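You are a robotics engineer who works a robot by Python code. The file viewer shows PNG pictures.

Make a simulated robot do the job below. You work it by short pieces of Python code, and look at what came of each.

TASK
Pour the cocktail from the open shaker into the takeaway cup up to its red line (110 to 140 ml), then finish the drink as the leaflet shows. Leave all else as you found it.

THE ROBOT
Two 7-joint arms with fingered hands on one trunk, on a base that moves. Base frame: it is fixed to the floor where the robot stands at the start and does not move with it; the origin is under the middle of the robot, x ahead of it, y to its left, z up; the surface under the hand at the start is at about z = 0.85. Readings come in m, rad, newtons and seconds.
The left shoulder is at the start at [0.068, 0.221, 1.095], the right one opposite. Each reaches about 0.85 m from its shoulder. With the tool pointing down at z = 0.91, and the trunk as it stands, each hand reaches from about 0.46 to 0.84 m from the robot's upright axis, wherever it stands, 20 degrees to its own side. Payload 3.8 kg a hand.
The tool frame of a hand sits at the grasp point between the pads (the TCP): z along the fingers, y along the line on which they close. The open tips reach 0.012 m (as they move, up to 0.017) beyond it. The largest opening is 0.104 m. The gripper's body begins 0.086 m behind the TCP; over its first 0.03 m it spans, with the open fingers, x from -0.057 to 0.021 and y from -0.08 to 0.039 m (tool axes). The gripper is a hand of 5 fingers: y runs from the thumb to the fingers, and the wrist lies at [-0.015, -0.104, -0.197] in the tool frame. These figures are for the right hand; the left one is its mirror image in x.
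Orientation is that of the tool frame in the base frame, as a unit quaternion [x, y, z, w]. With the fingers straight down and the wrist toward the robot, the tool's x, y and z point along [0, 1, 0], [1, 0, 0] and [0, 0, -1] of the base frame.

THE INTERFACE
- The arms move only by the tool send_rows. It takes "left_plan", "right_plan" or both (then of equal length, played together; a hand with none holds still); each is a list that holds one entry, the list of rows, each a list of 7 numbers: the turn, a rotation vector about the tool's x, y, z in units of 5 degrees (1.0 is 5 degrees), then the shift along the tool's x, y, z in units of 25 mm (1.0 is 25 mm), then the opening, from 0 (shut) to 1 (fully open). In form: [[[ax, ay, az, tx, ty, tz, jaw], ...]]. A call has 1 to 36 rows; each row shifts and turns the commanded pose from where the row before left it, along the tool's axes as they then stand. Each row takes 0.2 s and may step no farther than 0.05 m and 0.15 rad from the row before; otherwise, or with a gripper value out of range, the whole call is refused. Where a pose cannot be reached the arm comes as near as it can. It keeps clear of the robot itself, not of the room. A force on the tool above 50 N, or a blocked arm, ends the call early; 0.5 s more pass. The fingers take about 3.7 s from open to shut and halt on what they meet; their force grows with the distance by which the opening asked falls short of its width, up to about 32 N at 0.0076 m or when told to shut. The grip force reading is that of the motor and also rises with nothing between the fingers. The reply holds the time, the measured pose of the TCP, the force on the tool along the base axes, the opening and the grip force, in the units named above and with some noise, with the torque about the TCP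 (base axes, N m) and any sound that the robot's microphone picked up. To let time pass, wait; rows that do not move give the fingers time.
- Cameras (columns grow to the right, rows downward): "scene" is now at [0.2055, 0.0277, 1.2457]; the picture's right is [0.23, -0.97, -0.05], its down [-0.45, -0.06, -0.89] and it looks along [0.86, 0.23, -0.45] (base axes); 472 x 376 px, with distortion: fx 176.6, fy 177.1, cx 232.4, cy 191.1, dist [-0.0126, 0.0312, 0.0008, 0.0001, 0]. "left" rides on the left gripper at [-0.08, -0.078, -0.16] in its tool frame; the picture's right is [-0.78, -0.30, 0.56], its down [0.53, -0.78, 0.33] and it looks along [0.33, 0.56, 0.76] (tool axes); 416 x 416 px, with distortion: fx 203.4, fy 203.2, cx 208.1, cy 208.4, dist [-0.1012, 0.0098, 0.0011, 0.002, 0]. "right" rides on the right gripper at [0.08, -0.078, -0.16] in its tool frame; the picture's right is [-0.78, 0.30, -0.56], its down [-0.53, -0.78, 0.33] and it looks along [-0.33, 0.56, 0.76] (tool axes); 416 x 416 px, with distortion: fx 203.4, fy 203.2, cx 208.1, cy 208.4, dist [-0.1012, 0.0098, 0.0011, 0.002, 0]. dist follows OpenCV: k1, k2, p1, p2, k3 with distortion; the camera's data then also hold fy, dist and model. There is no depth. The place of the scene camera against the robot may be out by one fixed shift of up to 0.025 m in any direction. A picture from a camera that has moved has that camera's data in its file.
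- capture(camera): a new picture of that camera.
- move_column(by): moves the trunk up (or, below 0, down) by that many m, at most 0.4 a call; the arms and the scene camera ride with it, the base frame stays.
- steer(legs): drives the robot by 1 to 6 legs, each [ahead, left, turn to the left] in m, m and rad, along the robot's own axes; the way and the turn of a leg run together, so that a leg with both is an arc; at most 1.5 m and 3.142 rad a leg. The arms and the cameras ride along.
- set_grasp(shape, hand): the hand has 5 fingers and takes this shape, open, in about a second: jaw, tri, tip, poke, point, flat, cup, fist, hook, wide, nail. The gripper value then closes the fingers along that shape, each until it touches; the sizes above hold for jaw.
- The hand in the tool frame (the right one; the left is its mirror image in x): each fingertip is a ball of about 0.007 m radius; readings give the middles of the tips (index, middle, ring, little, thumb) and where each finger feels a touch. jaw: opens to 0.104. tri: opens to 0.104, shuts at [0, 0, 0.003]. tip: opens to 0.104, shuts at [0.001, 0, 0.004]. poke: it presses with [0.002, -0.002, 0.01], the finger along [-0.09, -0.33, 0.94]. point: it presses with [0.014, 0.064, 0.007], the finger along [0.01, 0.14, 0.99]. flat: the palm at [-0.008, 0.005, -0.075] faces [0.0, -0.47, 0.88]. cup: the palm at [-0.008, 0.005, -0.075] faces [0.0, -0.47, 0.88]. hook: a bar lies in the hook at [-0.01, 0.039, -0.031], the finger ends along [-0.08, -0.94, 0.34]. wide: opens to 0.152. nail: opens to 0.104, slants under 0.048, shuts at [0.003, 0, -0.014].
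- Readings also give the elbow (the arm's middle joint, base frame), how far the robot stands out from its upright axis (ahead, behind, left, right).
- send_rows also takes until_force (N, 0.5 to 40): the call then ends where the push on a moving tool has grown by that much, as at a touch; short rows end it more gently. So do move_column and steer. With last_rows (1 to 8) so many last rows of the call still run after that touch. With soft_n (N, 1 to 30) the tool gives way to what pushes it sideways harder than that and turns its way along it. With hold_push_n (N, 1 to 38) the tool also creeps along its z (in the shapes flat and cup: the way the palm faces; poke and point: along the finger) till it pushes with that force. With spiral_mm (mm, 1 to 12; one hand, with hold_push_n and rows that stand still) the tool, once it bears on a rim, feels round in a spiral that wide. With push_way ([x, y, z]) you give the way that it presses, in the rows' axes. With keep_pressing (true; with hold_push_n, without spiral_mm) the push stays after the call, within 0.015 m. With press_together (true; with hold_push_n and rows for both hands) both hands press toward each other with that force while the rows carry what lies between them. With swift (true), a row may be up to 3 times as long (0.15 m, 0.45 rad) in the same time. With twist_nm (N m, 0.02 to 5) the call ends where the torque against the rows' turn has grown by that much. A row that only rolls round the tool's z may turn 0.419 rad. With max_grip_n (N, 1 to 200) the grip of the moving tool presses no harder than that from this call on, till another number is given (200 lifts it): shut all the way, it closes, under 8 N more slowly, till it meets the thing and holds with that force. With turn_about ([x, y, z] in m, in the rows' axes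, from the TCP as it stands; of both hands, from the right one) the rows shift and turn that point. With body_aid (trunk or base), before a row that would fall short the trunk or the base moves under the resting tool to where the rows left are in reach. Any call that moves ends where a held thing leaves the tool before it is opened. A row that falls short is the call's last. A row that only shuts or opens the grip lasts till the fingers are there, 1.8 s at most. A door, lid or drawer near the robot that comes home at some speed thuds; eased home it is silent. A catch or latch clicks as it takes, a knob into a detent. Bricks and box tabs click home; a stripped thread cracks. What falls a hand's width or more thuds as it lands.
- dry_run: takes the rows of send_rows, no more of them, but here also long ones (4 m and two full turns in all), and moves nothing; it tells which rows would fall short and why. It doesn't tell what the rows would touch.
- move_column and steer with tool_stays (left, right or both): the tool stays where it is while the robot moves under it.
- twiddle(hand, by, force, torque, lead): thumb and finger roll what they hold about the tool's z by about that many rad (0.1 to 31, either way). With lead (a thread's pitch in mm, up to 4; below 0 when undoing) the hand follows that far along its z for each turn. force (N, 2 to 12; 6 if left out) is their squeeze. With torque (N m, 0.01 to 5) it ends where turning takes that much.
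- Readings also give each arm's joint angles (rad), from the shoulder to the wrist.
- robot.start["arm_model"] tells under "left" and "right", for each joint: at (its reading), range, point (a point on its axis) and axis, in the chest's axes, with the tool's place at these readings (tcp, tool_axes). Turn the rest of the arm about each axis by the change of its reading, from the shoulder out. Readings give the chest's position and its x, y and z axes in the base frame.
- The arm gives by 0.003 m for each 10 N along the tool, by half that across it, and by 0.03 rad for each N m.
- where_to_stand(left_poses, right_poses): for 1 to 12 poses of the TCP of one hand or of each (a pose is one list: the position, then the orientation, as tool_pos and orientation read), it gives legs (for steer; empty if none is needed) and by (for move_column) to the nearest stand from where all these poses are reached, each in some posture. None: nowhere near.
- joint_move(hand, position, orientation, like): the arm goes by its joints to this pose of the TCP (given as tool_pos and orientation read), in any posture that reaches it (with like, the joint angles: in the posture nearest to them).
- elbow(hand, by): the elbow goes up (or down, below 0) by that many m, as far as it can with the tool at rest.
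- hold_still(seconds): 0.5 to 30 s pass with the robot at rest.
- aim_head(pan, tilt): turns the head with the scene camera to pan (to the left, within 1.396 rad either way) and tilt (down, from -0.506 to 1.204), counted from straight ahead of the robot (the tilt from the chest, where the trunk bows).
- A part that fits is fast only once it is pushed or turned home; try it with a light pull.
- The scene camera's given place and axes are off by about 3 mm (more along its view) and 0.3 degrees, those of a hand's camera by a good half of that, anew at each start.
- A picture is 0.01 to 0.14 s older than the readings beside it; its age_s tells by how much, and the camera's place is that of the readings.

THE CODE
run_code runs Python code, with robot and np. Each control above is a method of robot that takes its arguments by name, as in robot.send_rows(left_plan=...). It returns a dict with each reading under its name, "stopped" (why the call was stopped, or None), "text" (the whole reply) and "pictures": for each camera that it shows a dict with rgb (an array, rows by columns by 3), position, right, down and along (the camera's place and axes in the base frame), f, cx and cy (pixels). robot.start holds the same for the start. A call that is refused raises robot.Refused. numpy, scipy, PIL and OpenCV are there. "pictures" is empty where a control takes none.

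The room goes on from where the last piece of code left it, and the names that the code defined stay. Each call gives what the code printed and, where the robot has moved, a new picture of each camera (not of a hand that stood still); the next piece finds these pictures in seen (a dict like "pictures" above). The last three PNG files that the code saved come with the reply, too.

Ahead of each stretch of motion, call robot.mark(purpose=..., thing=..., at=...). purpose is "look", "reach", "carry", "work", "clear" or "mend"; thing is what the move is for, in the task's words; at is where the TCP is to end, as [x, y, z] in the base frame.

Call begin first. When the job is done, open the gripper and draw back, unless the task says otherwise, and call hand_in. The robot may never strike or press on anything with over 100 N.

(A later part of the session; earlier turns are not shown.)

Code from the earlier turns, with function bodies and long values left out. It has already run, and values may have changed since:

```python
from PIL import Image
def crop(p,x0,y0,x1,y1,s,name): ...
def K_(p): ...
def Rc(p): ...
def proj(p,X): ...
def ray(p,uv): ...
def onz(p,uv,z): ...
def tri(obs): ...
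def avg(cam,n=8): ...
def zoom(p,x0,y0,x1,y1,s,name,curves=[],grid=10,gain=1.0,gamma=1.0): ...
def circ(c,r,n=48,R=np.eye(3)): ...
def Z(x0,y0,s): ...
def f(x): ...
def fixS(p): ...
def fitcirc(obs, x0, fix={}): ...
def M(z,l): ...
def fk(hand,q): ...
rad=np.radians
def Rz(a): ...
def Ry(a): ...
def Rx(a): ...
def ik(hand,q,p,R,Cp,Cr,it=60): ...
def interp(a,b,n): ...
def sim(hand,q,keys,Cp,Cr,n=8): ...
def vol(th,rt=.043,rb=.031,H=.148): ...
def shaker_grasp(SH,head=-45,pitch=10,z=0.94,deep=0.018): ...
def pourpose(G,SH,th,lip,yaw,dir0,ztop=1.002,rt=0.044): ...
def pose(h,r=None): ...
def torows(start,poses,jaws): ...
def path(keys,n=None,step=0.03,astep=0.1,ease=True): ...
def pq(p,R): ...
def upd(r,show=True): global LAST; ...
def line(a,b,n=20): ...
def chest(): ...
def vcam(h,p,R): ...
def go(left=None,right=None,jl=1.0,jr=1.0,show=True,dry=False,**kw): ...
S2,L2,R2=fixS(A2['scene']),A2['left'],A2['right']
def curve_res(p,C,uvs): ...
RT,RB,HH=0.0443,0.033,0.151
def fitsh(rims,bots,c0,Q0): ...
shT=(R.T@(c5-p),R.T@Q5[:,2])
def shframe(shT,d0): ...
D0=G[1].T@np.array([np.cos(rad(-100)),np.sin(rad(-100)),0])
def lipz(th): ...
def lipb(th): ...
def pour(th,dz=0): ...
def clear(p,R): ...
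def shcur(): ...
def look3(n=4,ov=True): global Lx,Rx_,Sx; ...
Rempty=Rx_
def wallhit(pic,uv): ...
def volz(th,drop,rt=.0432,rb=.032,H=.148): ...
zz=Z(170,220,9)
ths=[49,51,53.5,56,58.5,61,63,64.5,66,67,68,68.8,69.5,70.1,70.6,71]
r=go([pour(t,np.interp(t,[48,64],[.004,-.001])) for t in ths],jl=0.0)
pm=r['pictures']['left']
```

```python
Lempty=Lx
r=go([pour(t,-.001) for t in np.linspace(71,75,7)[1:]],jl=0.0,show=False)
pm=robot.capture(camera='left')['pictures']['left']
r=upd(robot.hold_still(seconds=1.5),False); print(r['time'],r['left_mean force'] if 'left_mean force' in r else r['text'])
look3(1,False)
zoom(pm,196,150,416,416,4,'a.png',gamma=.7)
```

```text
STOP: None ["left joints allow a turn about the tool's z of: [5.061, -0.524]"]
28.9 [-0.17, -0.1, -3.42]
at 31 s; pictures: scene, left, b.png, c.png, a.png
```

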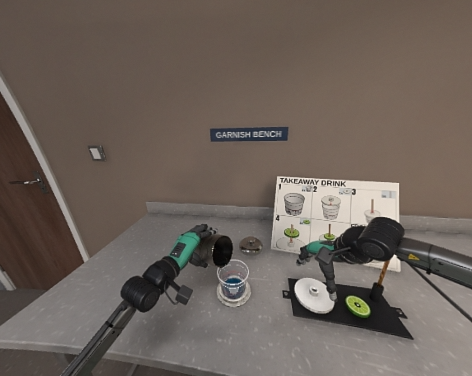

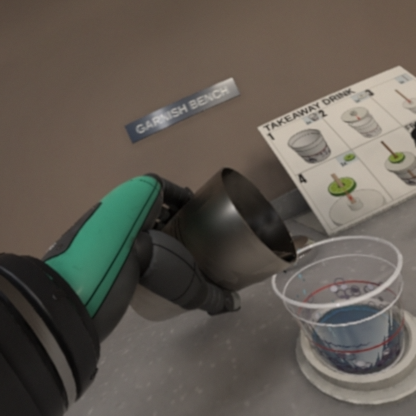

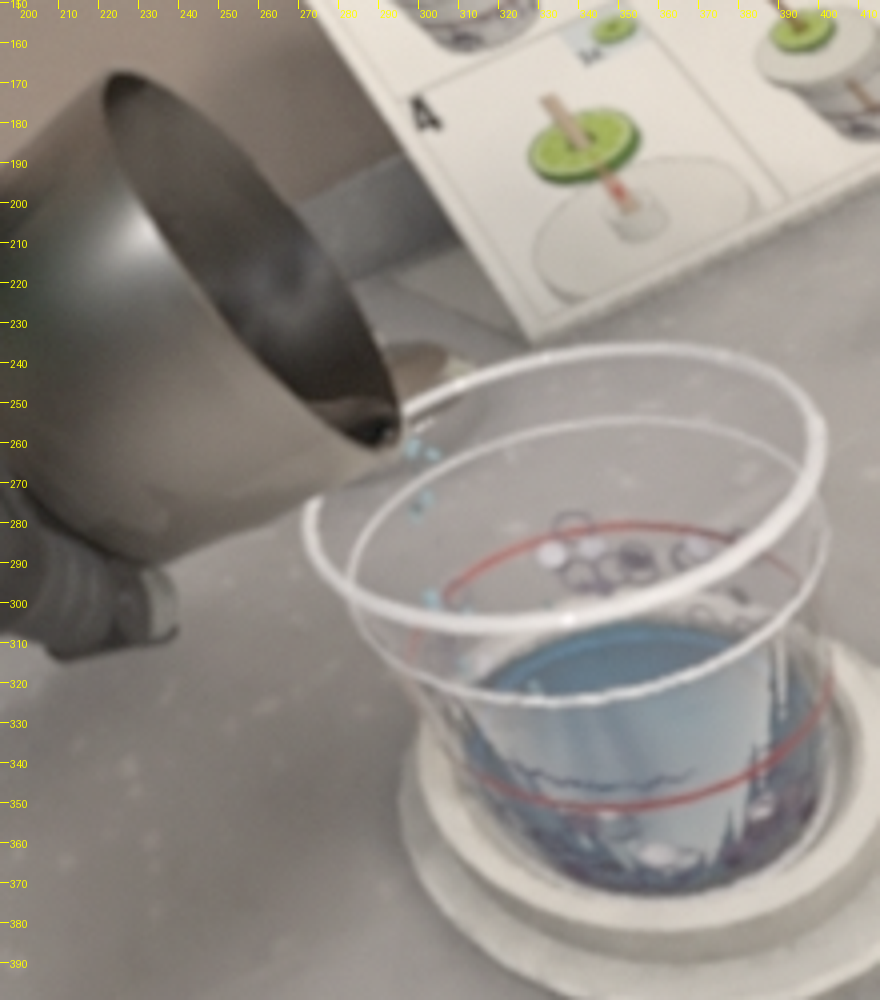

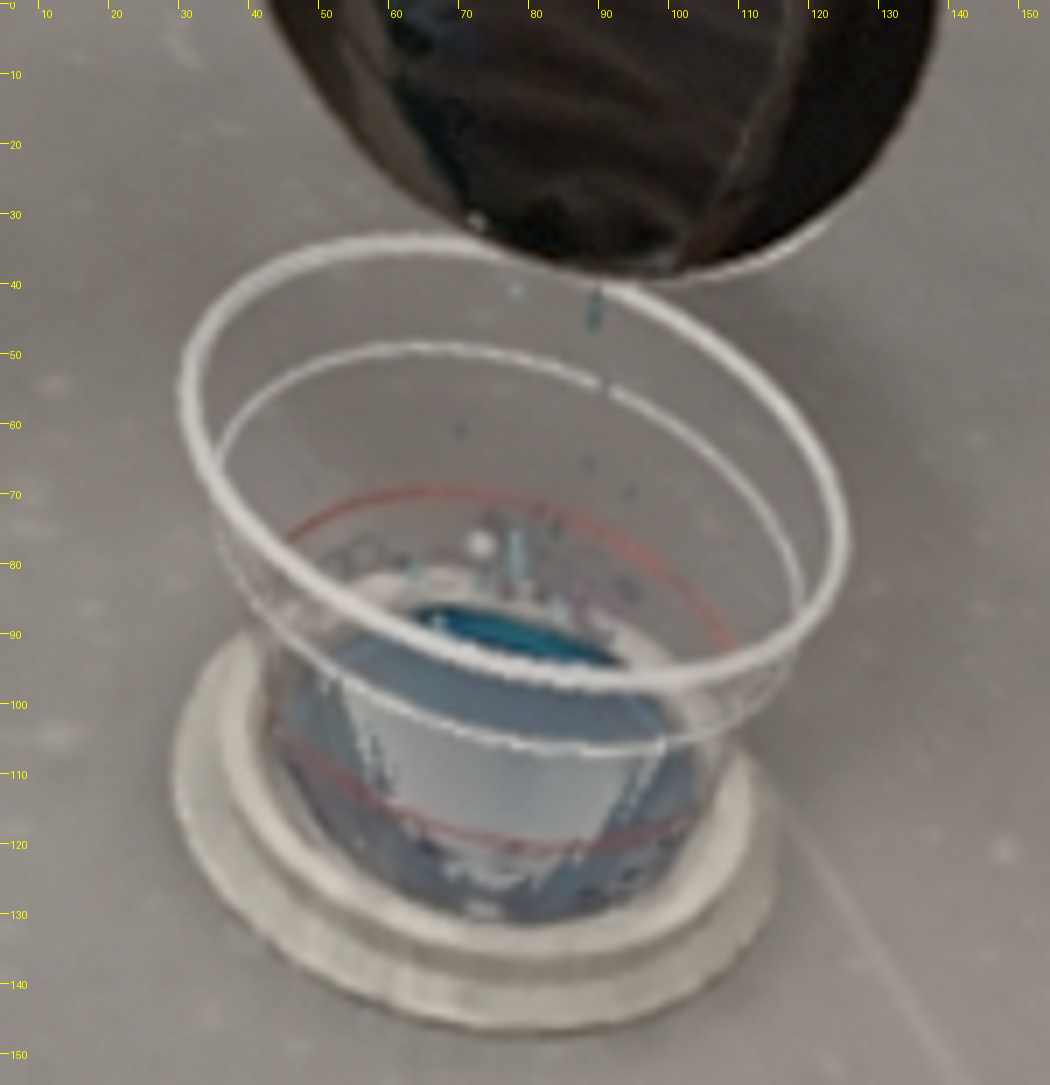

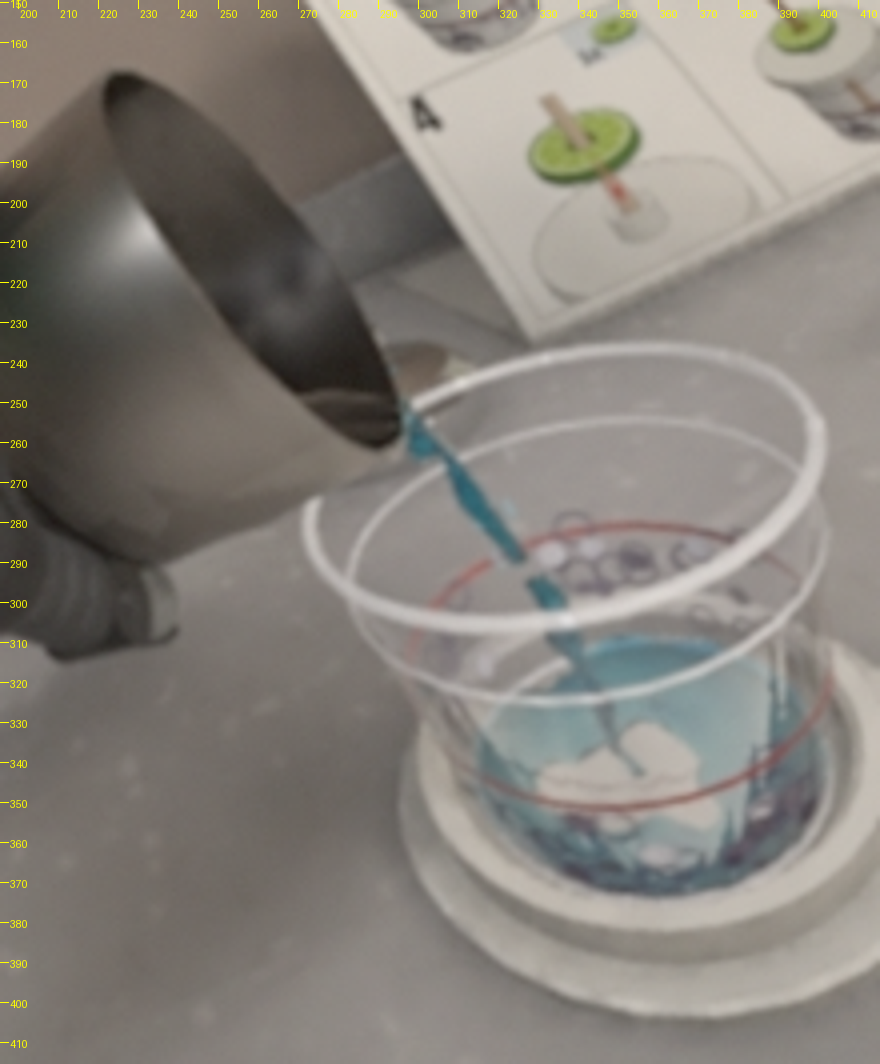

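```python
def rcup(z): return 0.0395+(z-.8888)*0.131
def lev(show=True):
    cur=[(circ([.6845,.339,z],rcup(z),40),col) for z,col in [(.8688,(255,255,0)),(.8788,(0,255,0))]]
    zoom(Rx_,25,45,135,140,10,'c.png',cur,gamma=.7); zoom(Lx,266,215,416,400,6,'b.png',gamma=.7)
r=go([pour(t,-.001) for t in np.linspace(75,79.5,8)[1:]],jl=0.0,show=False)
pm=robot.capture(camera='left')['pictures']['left']
r=upd(robot.hold_still(seconds=1.5),False); print(r['time'],r['left_mean force'])
Lx,Rx_=avg('left',1),avg('right',1)
zoom(pm,196,150,416,416,4,'a.png',gamma=.7); lev()
```

```text
STOP: None ["left joints allow a turn about the tool's z of: [0.524, -0.524]"]
38.8 [0.0, 0.28, -2.89]
at 40 s; pictures: scene, left, a.png, c.png, b.png
```

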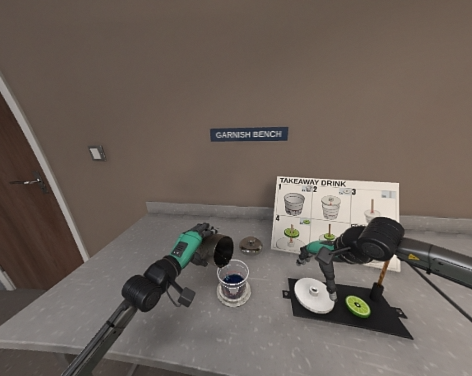

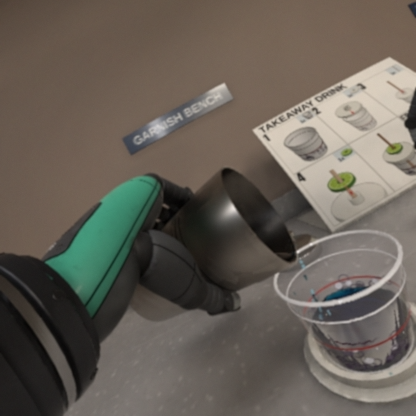

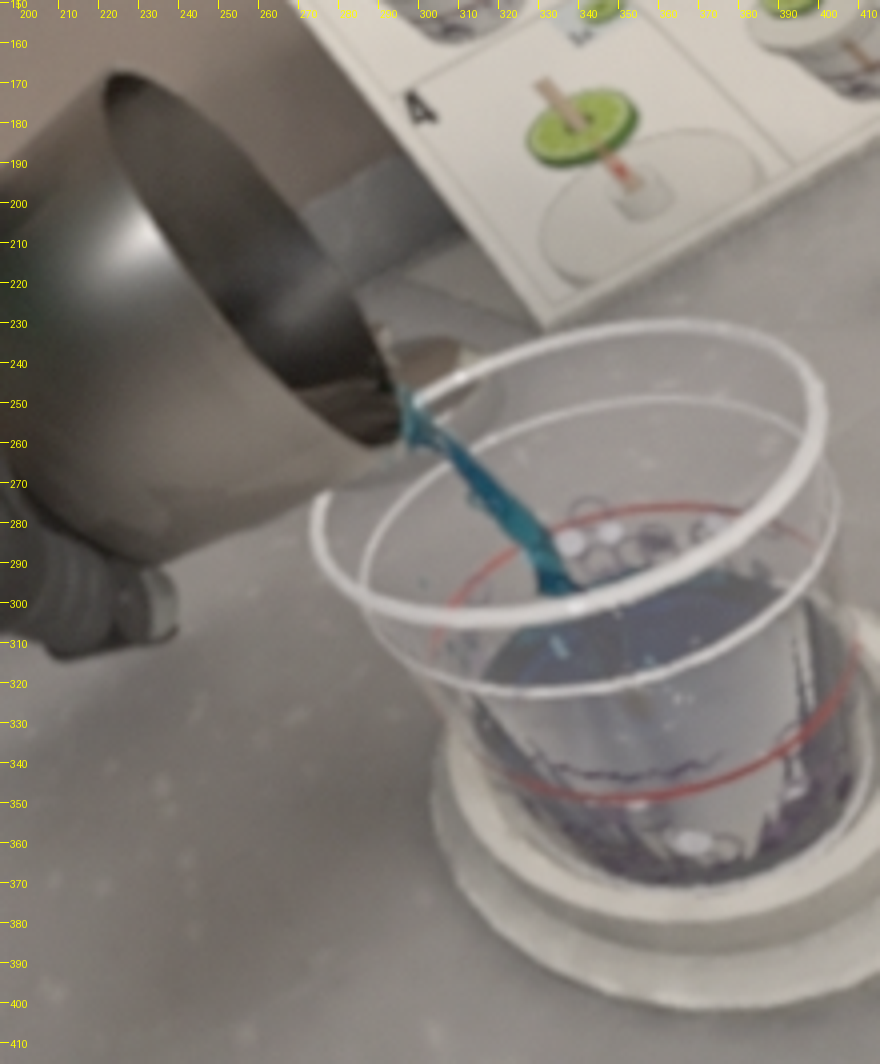

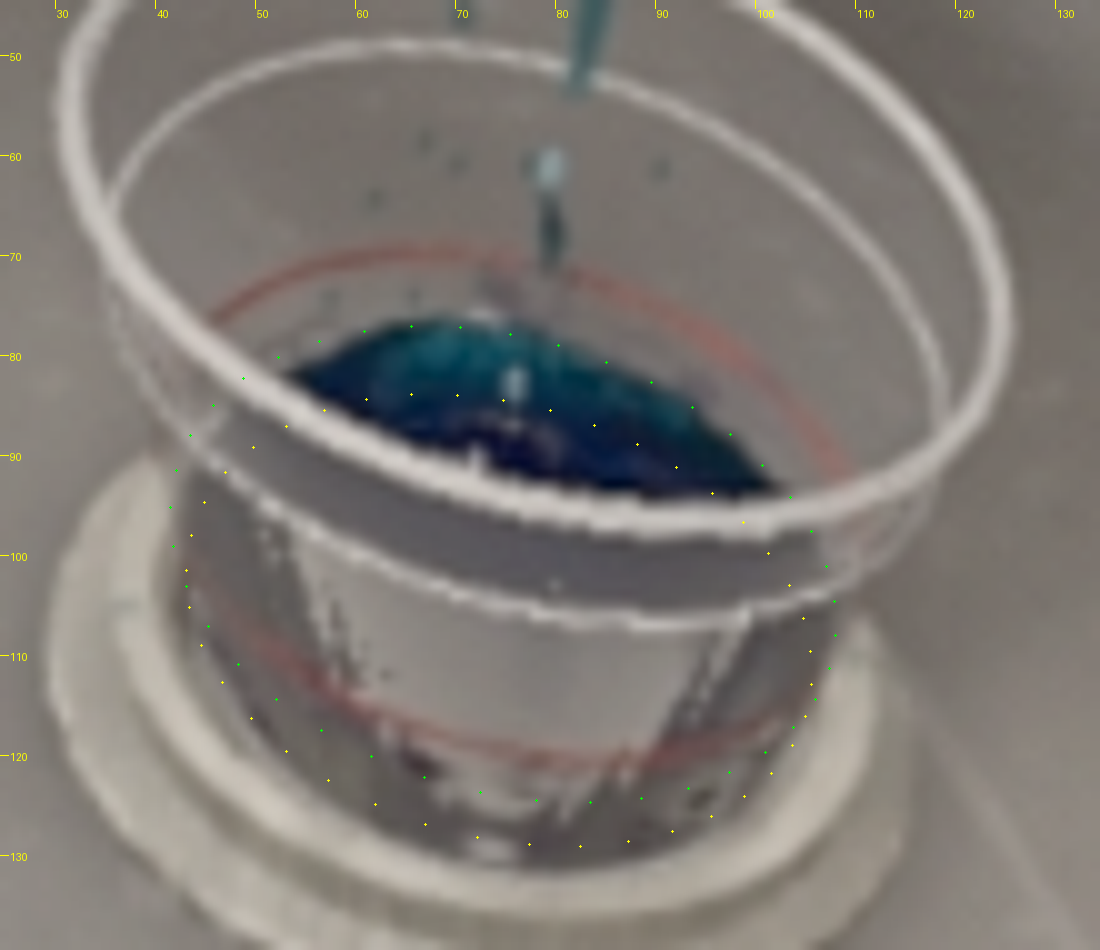

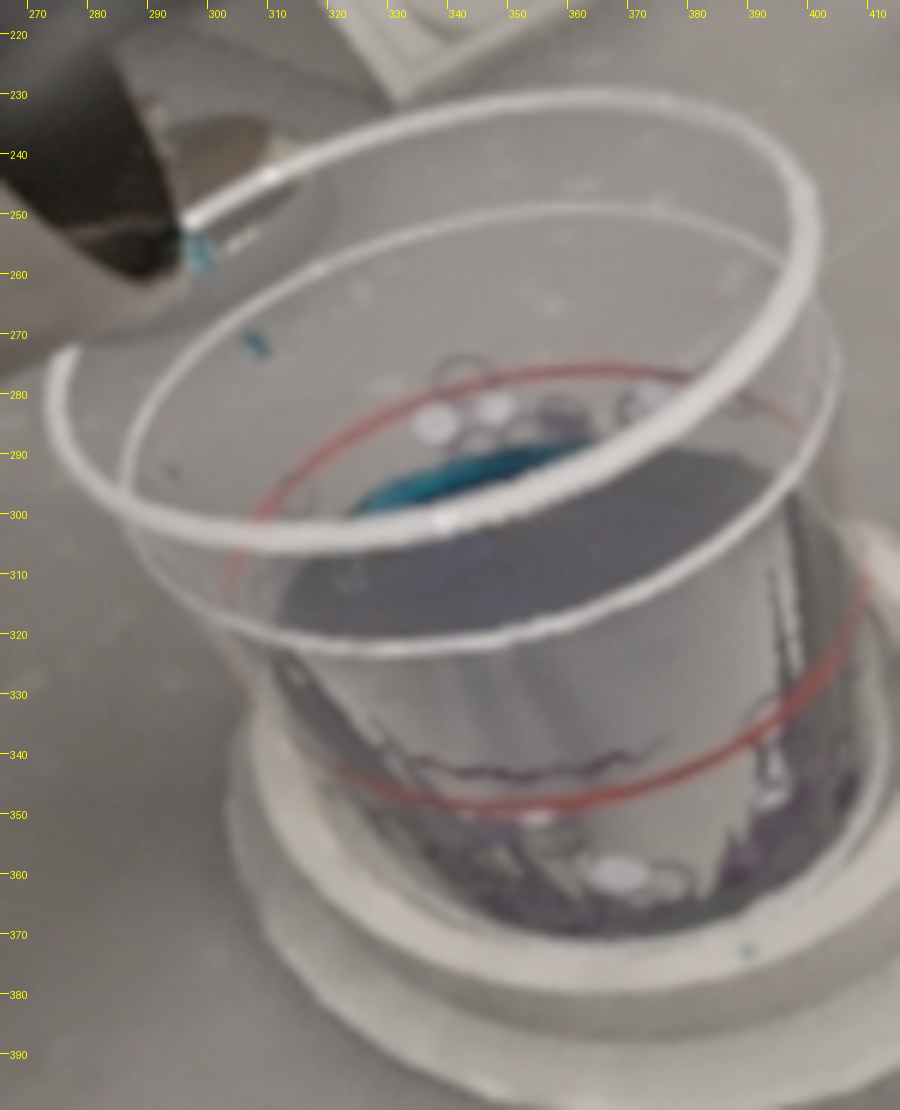

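```python
def lipb(th): return np.interp(th,[0,20,35,45,55,79.5,82,95],[0.13,0.075,0.04,0.026,0.02,0.02,0.016,0.016])
r=go([pour(t,-.001) for t in np.linspace(79.5,82.5,6)[1:]],jl=0.0,show=False)
r=upd(robot.hold_still(seconds=2),False); print(r['time'],r['left_mean force'])
Lx,Rx_=avg('left',1),avg('right',1)
lev()
```

```text
STOP: None ["left joints allow a turn about the tool's z of: [0.524, -0.349]"]
47.7 [0.05, -0.1, -2.53]
at 49 s; pictures: scene, left, c.png, b.png
```

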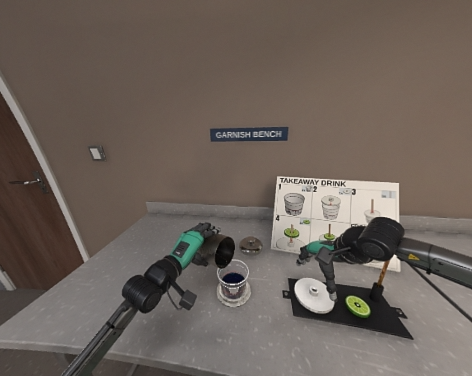

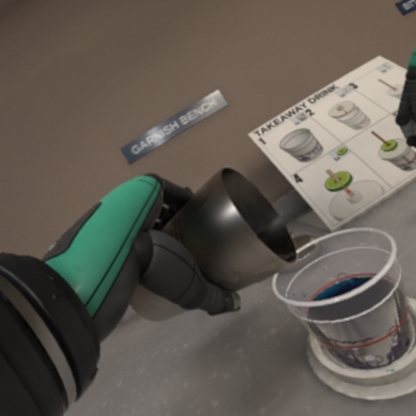

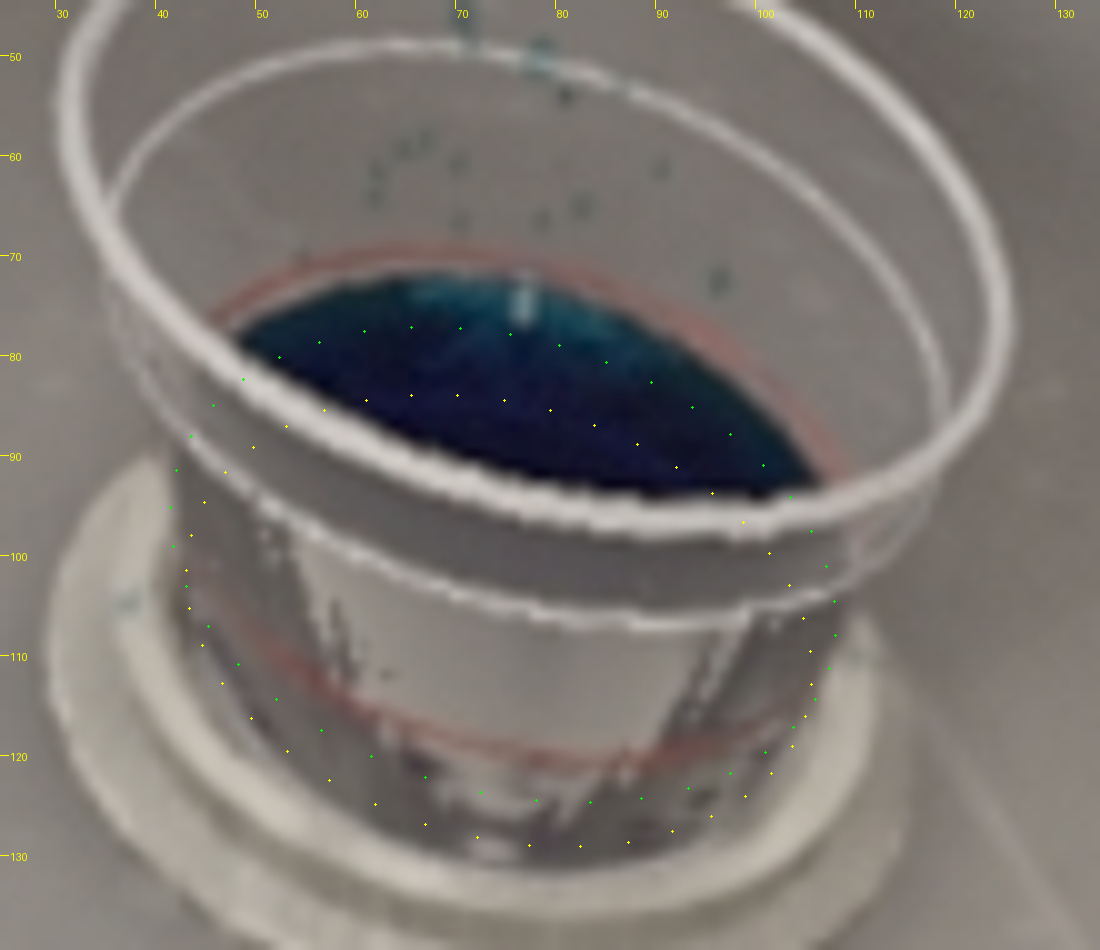

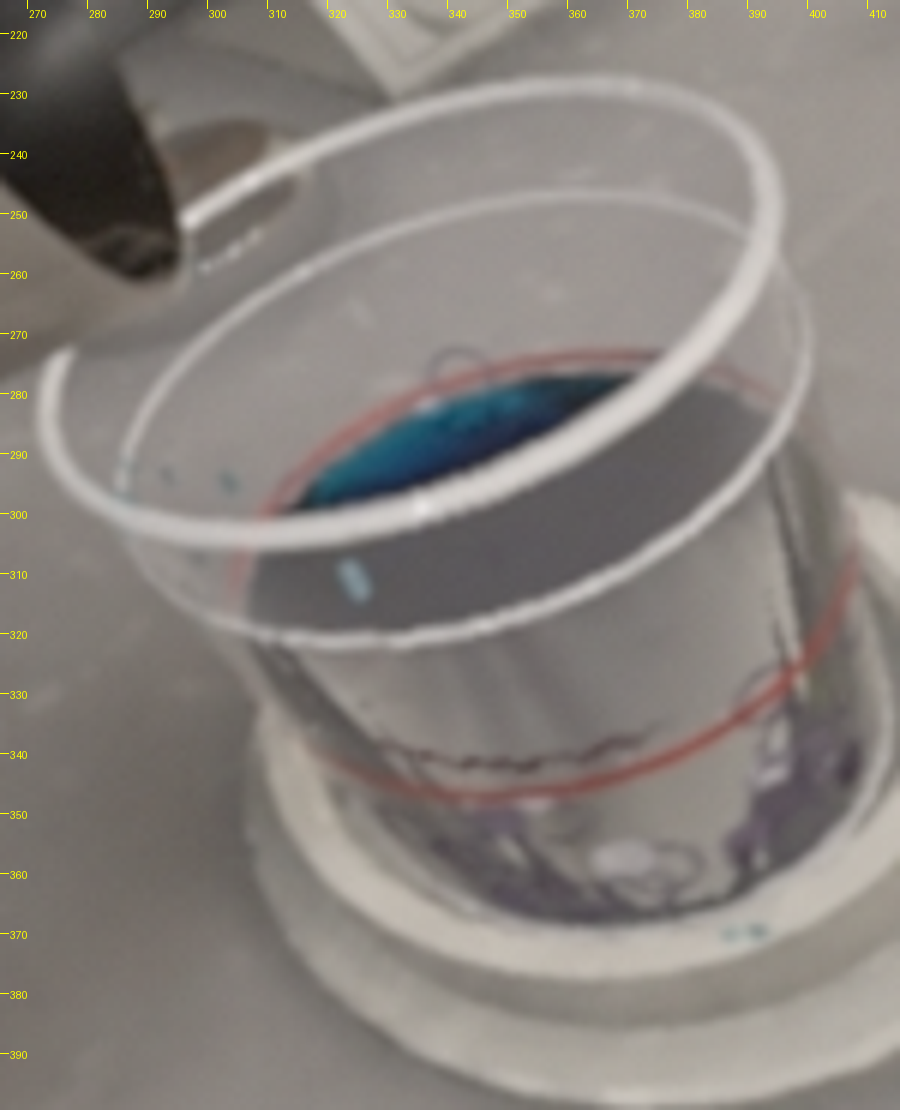

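```python
r=go([pour(t,-.001) for t in [83,83.4]],jl=0.0,show=False)
r=upd(robot.hold_still(seconds=1.5),False); print(r['time'],r['left_mean force'])
Lx,Rx_=avg('left',1),avg('right',1)
lev()
```

```text
STOP: None ["left joints allow a turn about the tool's z of: [0.524, -0.349]"]
55.6 [-0.04, -0.18, -2.26]
at 57 s; pictures: scene, c.png, b.png
```

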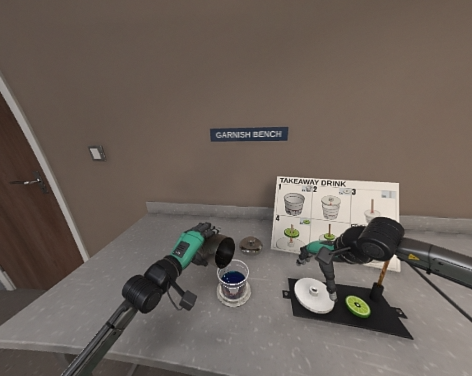

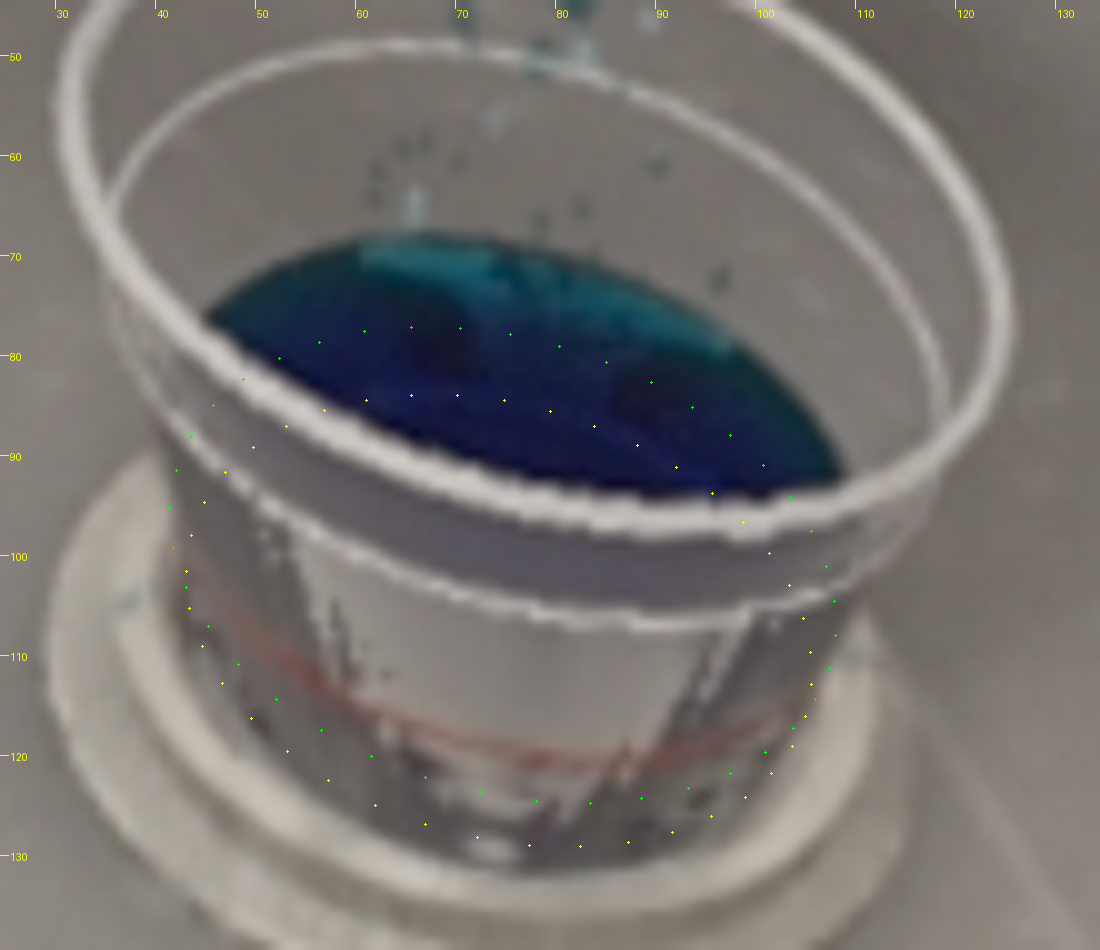

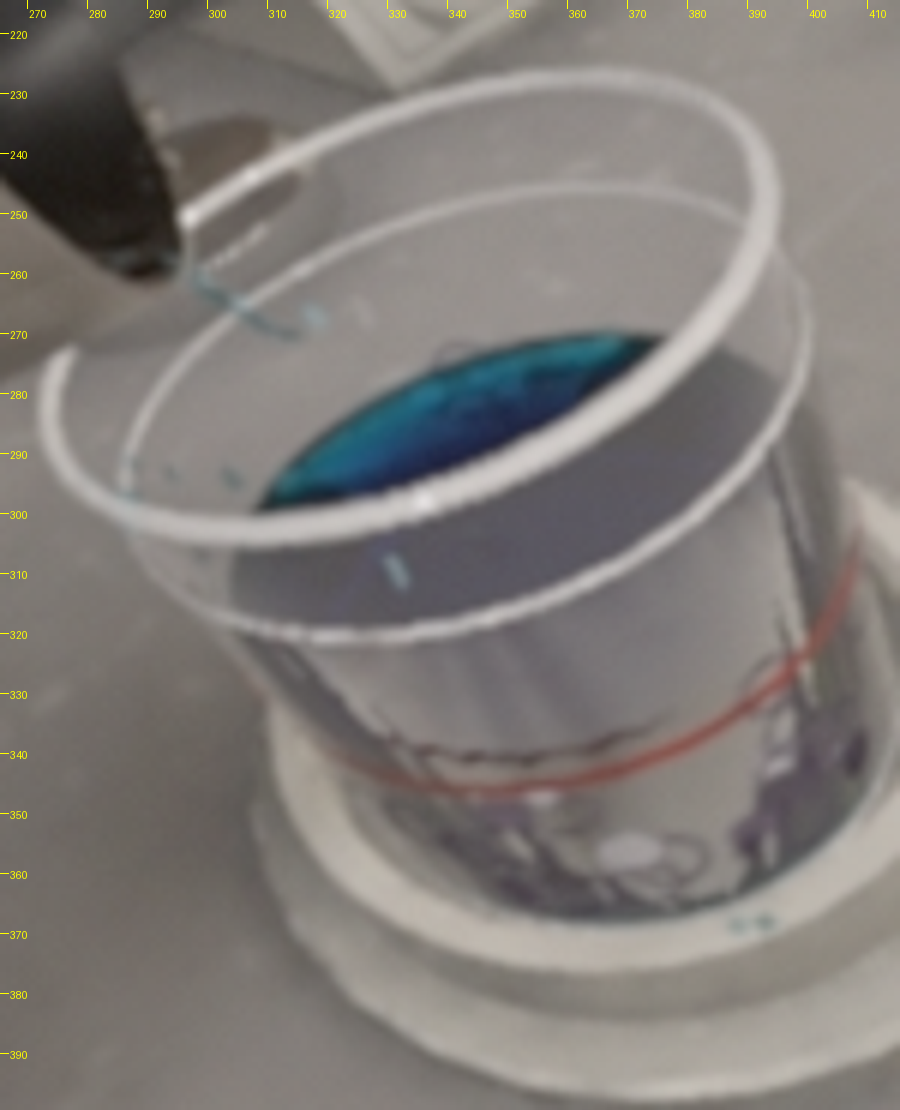

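```python
r=go([pour(t,dz) for t,dz in [(79,0),(73,.001),(67,.002),(61,.003),(56,.004),(53,.004)]],jl=0.0,show=False)
r=upd(robot.hold_still(seconds=2),False); print(r['time'],r['left_mean force'])
Lx,Rx_=avg('left',8),avg('right',8)
lev(); zoom(Lx,236,245,416,416,6,'b.png',gamma=.7)
```

```text
STOP: None ["left joints allow a turn about the tool's z of: [5.236, -0.698]"]
61.2 [-0.19, -0.05, -2.27]
at 61 s; pictures: scene, left, c.png, b.png
```

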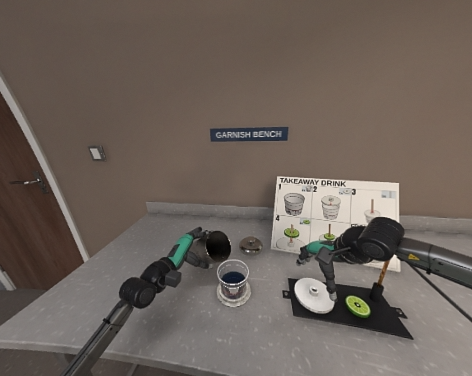

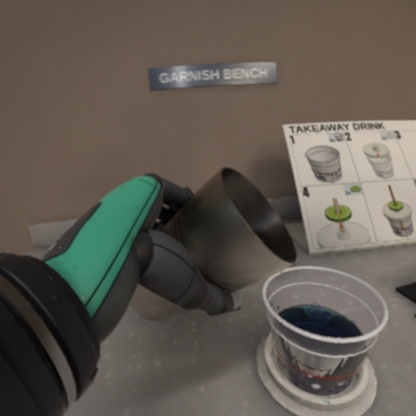

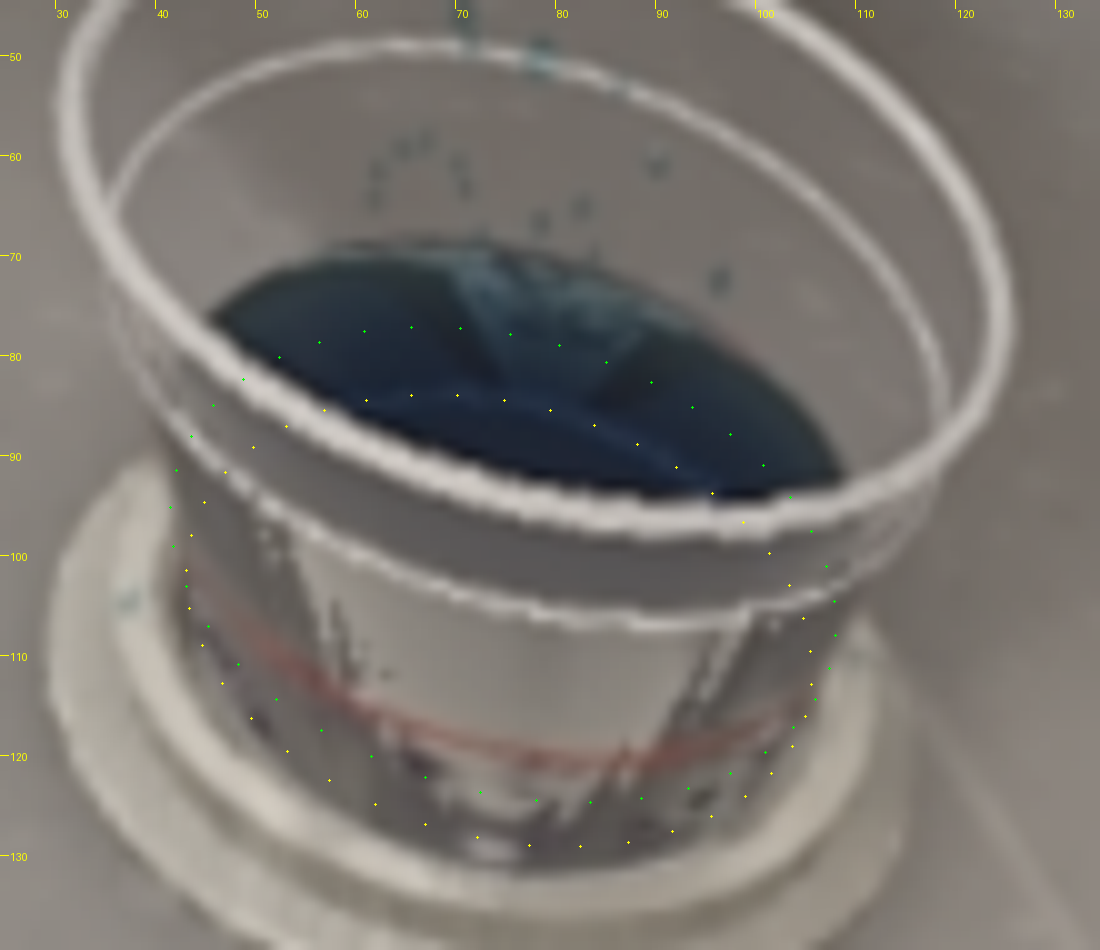

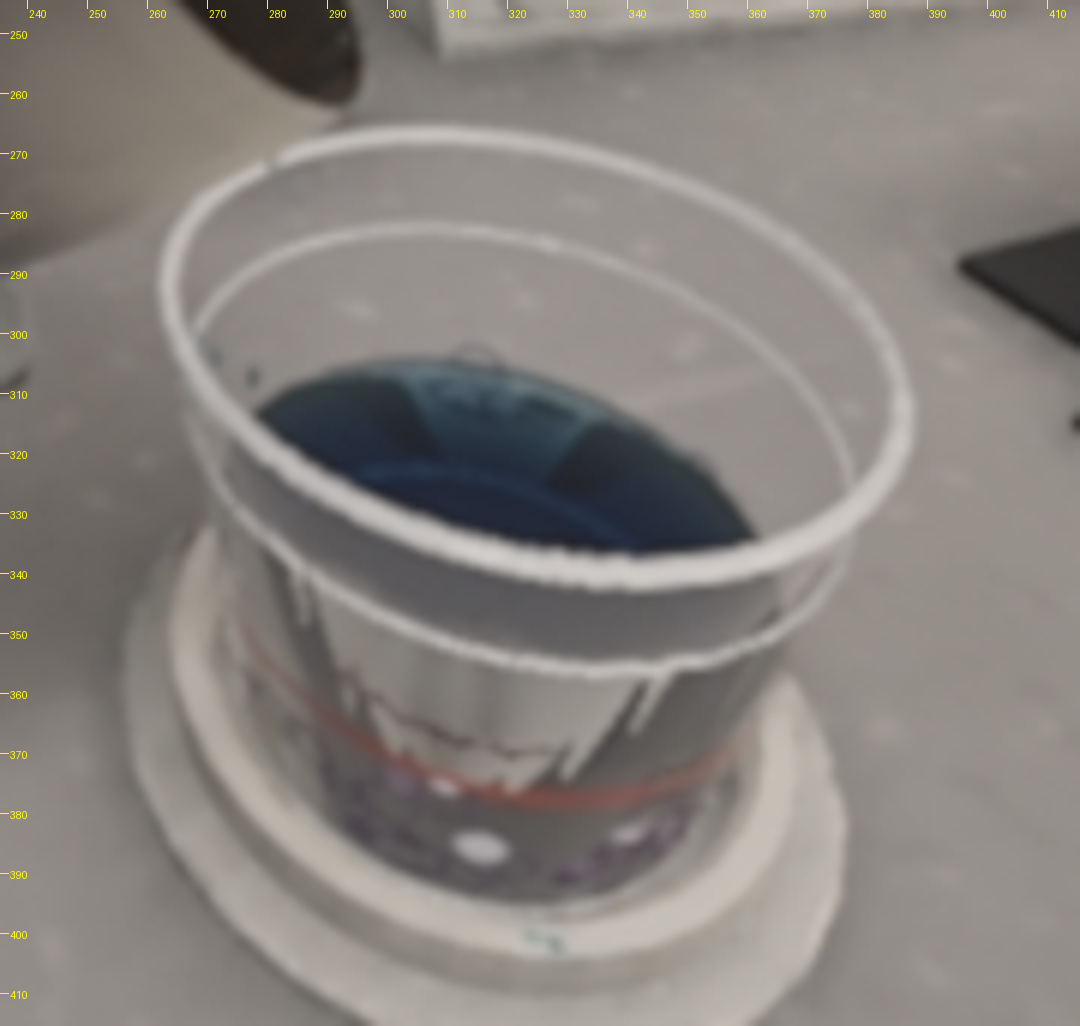

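```python
from scipy.ndimage import map_coordinates
Rfull=avg('right',16)
def samp(p,uv): return np.stack([map_coordinates(p['rgbf'][...,k],[uv[:,1],uv[:,0]],order=3) for k in range(3)],1)
zs_=np.linspace(.875,.903,113)
rows=[];A_=[];B_=[]
angs=np.arange(-10,150,2)
for a in angs:
    X=np.c_[.6845+(0.0403+(zs_-.8888)*.131)*np.cos(rad(a)),.339+(0.0403+(zs_-.8888)*.131)*np.sin(rad(a)),zs_]
    uv=proj(R2,X); A_.append(samp(Rempty,uv)); B_.append(samp(Rfull,uv))
A_=np.array(A_);B_=np.array(B_)
for i in range(5,len(angs)-10,5):
    e=A_[i:i+5].mean(0); f_=B_[i:i+5].mean(0)
    red=e[:,0]-e[:,1]; red=np.clip(red-np.median(red)-3,0,None); zr_=(red*zs_).sum()/red.sum()
    out=[]
    for g in [1,2.2]:
        y=f_[:,0]**g; hi=np.median(y[-25:]); lo=np.median(y[20:35]); k=np.where(y<(hi+lo)/2)[0]
        out.append(round((zs_[k[k<90][-1]]-zr_)*1000,2))
    print(angs[i+2],round(zr_,4),out)
im=np.vstack([A_.transpose(1,0,2)[::-1],B_.transpose(1,0,2)[::-1]])
Image.fromarray(np.clip(im*1.6,0,255).astype(np.uint8)).resize((960,678),Image.BICUBIC).save('a.png')
print(Rempty['position'],Rfull['position'],R2['position'])
d=dict(Rfull); d['rgbf']=np.clip(128+3*(Rfull['rgbf']-Rempty['rgbf']),0,255); zoom(d,25,25,135,150,8,'b.png',[circ([.6845,.339,.8888],.0403,60)])
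```

```text
4 0.8886 [np.float64(8.63), np.float64(8.63)]
14 0.8885 [np.float64(1.54), np.float64(2.29)]
24 0.8886 [np.float64(1.2), np.float64(1.7)]
34 0.8888 [np.float64(0.24), np.float64(0.99)]
44 0.8886 [np.float64(-0.65), np.float64(1.6)]
54 0.8888 [np.float64(1.19), np.float64(2.19)]
64 0.8888 [np.float64(1.43), np.float64(1.93)]
74 0.8889 [np.float64(1.61), np.float64(2.11)]
84 0.8887 [np.float64(-1.45), np.float64(1.8)]
94 0.8887 [np.float64(-0.48), np.float64(1.27)]
104 0.8887 [np.float64(0.33), np.float64(1.08)]
114 0.8884 [np.float64(1.05), np.float64(1.55)]
124 0.8884 [np.float64(2.31), np.float64(2.31)]
[0.5938 0.1386 1.1015] [0.5936 0.1385 1.1016] [0.5934 0.1386 1.1018]
at 61 s; pictures: a.png, b.png
```

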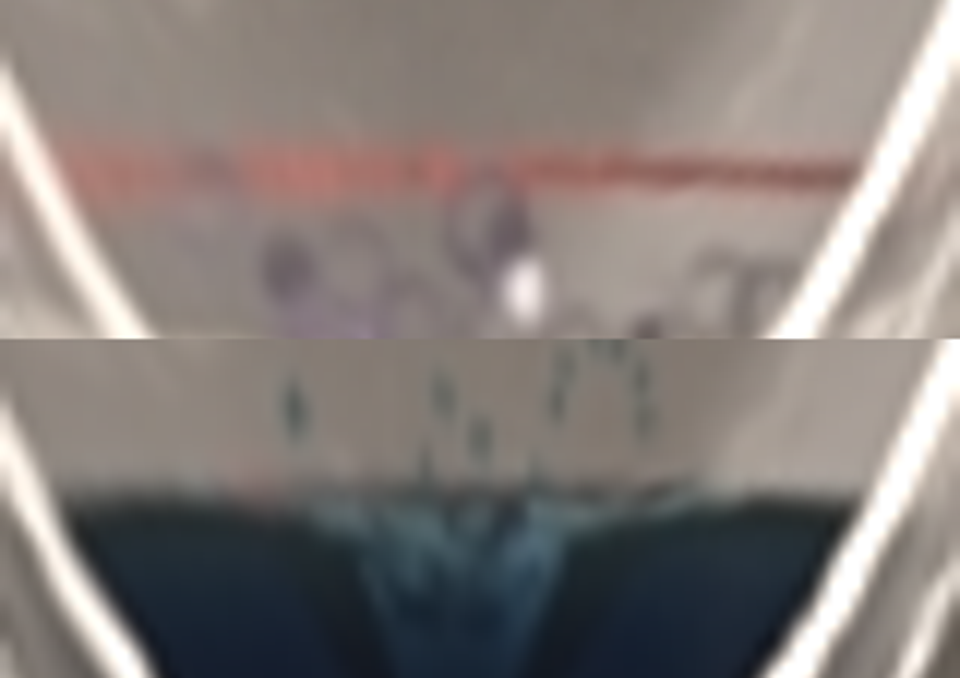

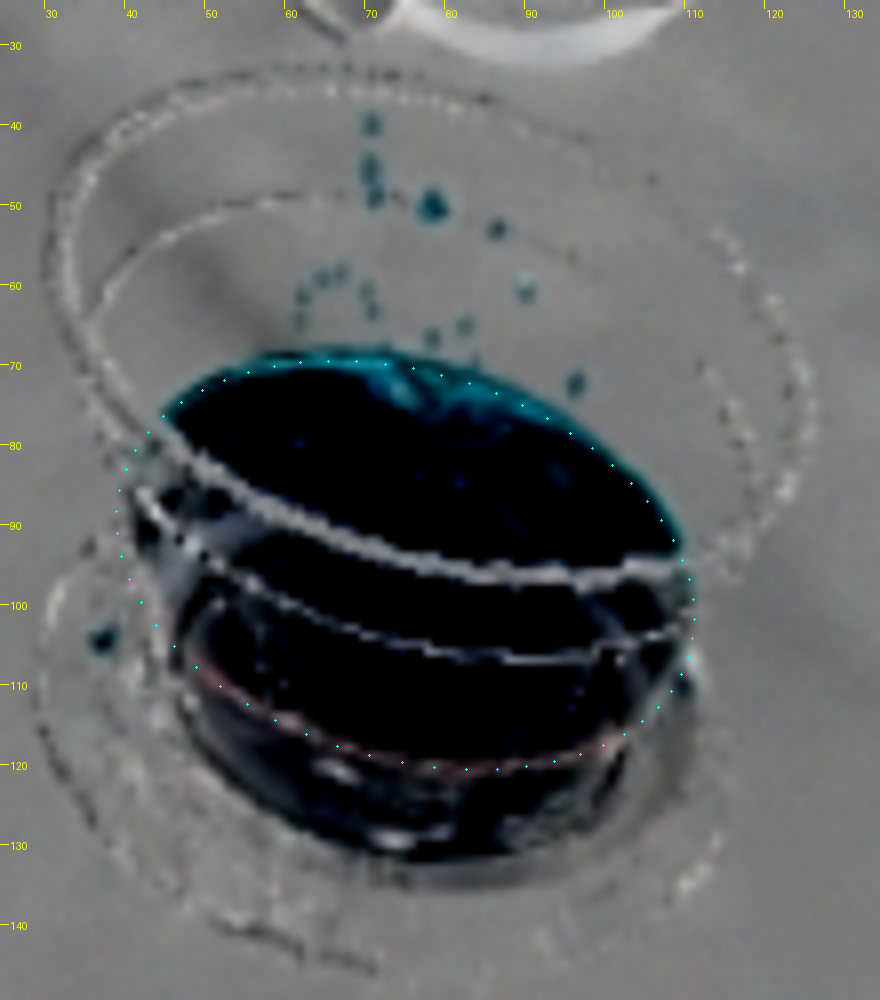

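```python
Lfull=avg('left',24); Rfull=avg('right',24)
zoom(Rfull,40,60,115,100,15,'a.png',gain=3.0)
zoom(Lfull,272,298,367,343,12,'b.png',gain=2.6)
print(Rfull['rgbf'][64:92,68:73].mean(1).round(1))
print(Lfull['rgbf'][300:330,303:308].mean(1).round(1))
Sf=fixS(avg('scene',16)); zoom(Sf,195,225,260,310,12,'c.png',gamma=.6)
```

```text
[[ 77.   73.3  69. ]
 [ 81.3  76.7  72.2]
 [ 83.   77.9  73.4]
 [ 81.5  77.1  73.1]
 [ 68.9  67.   64.3]
 [ 51.9  54.7  54. ]
 [ 57.9  66.   67.2]
 [ 46.   57.   60.1]
 [ 35.8  47.1  51.7]
 [ 29.1  39.3  44.9]
 [ 23.6  32.6  38.4]
 [ 19.6  27.2  33. ]
 [ 16.6  23.   28.8]
 [ 14.   19.3  25.3]
 [ 13.   17.4  23.9]
 [ 12.6  16.7  23.4]
 [ 12.3  16.3  23.7]
 [ 11.9  16.   24.4]
 [ 11.6  16.6  26.6]
 [ 13.2  19.6  31.9]
 [ 15.7  22.9  36.3]
 [ 12.6  19.2  31.6]
 [ 11.5  16.9  27.6]
 [ 12.   16.6  26.2]
 [ 12.1  16.   24.7]
 [ 14.8  16.9  23.6]
 [ 39.2  38.5  41.3]
 [108.4 104.4 102.2]]
[[128.9 122.1 118.1]
 [129.1 122.5 118.4]
 [129.  122.7 119. ]
 [121.4 116.2 113.6]
 [ 97.6  96.2  95.9]
 [ 76.7  81.7  84.6]
 [ 71.5  83.4  89.3]
 [ 64.4  80.   87.5]
 [ 51.6  67.3  75.3]
 [ 41.1  55.6  63.5]
 [ 35.   48.2  56.2]
 [ 30.7  42.4  50.5]
 [ 26.5  36.6  44.7]
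 [ 23.1  31.4  39.3]
 [ 20.6  27.2  34.6]
 [ 19.   23.9  30.9]
 [ 17.8  21.4  27.9]
 [ 17.1  19.9  26. ]
 [ 16.9  19.   24.9]
 [ 16.2  18.4  24.8]
 [ 15.4  18.3  26.7]
 [ 16.3  21.1  33.5]
 [ 18.9  26.1  42.4]
 [ 20.   28.2  46. ]
 [ 18.   25.3  41.5]
 [ 15.7  21.1  34.6]
 [ 15.8  19.9  31.3]
 [ 16.4  19.7  30.1]
 [ 17.3  19.8  29. ]
 [ 30.1  31.   37.4]]
at 61 s; pictures: a.png, b.png, c.png
```

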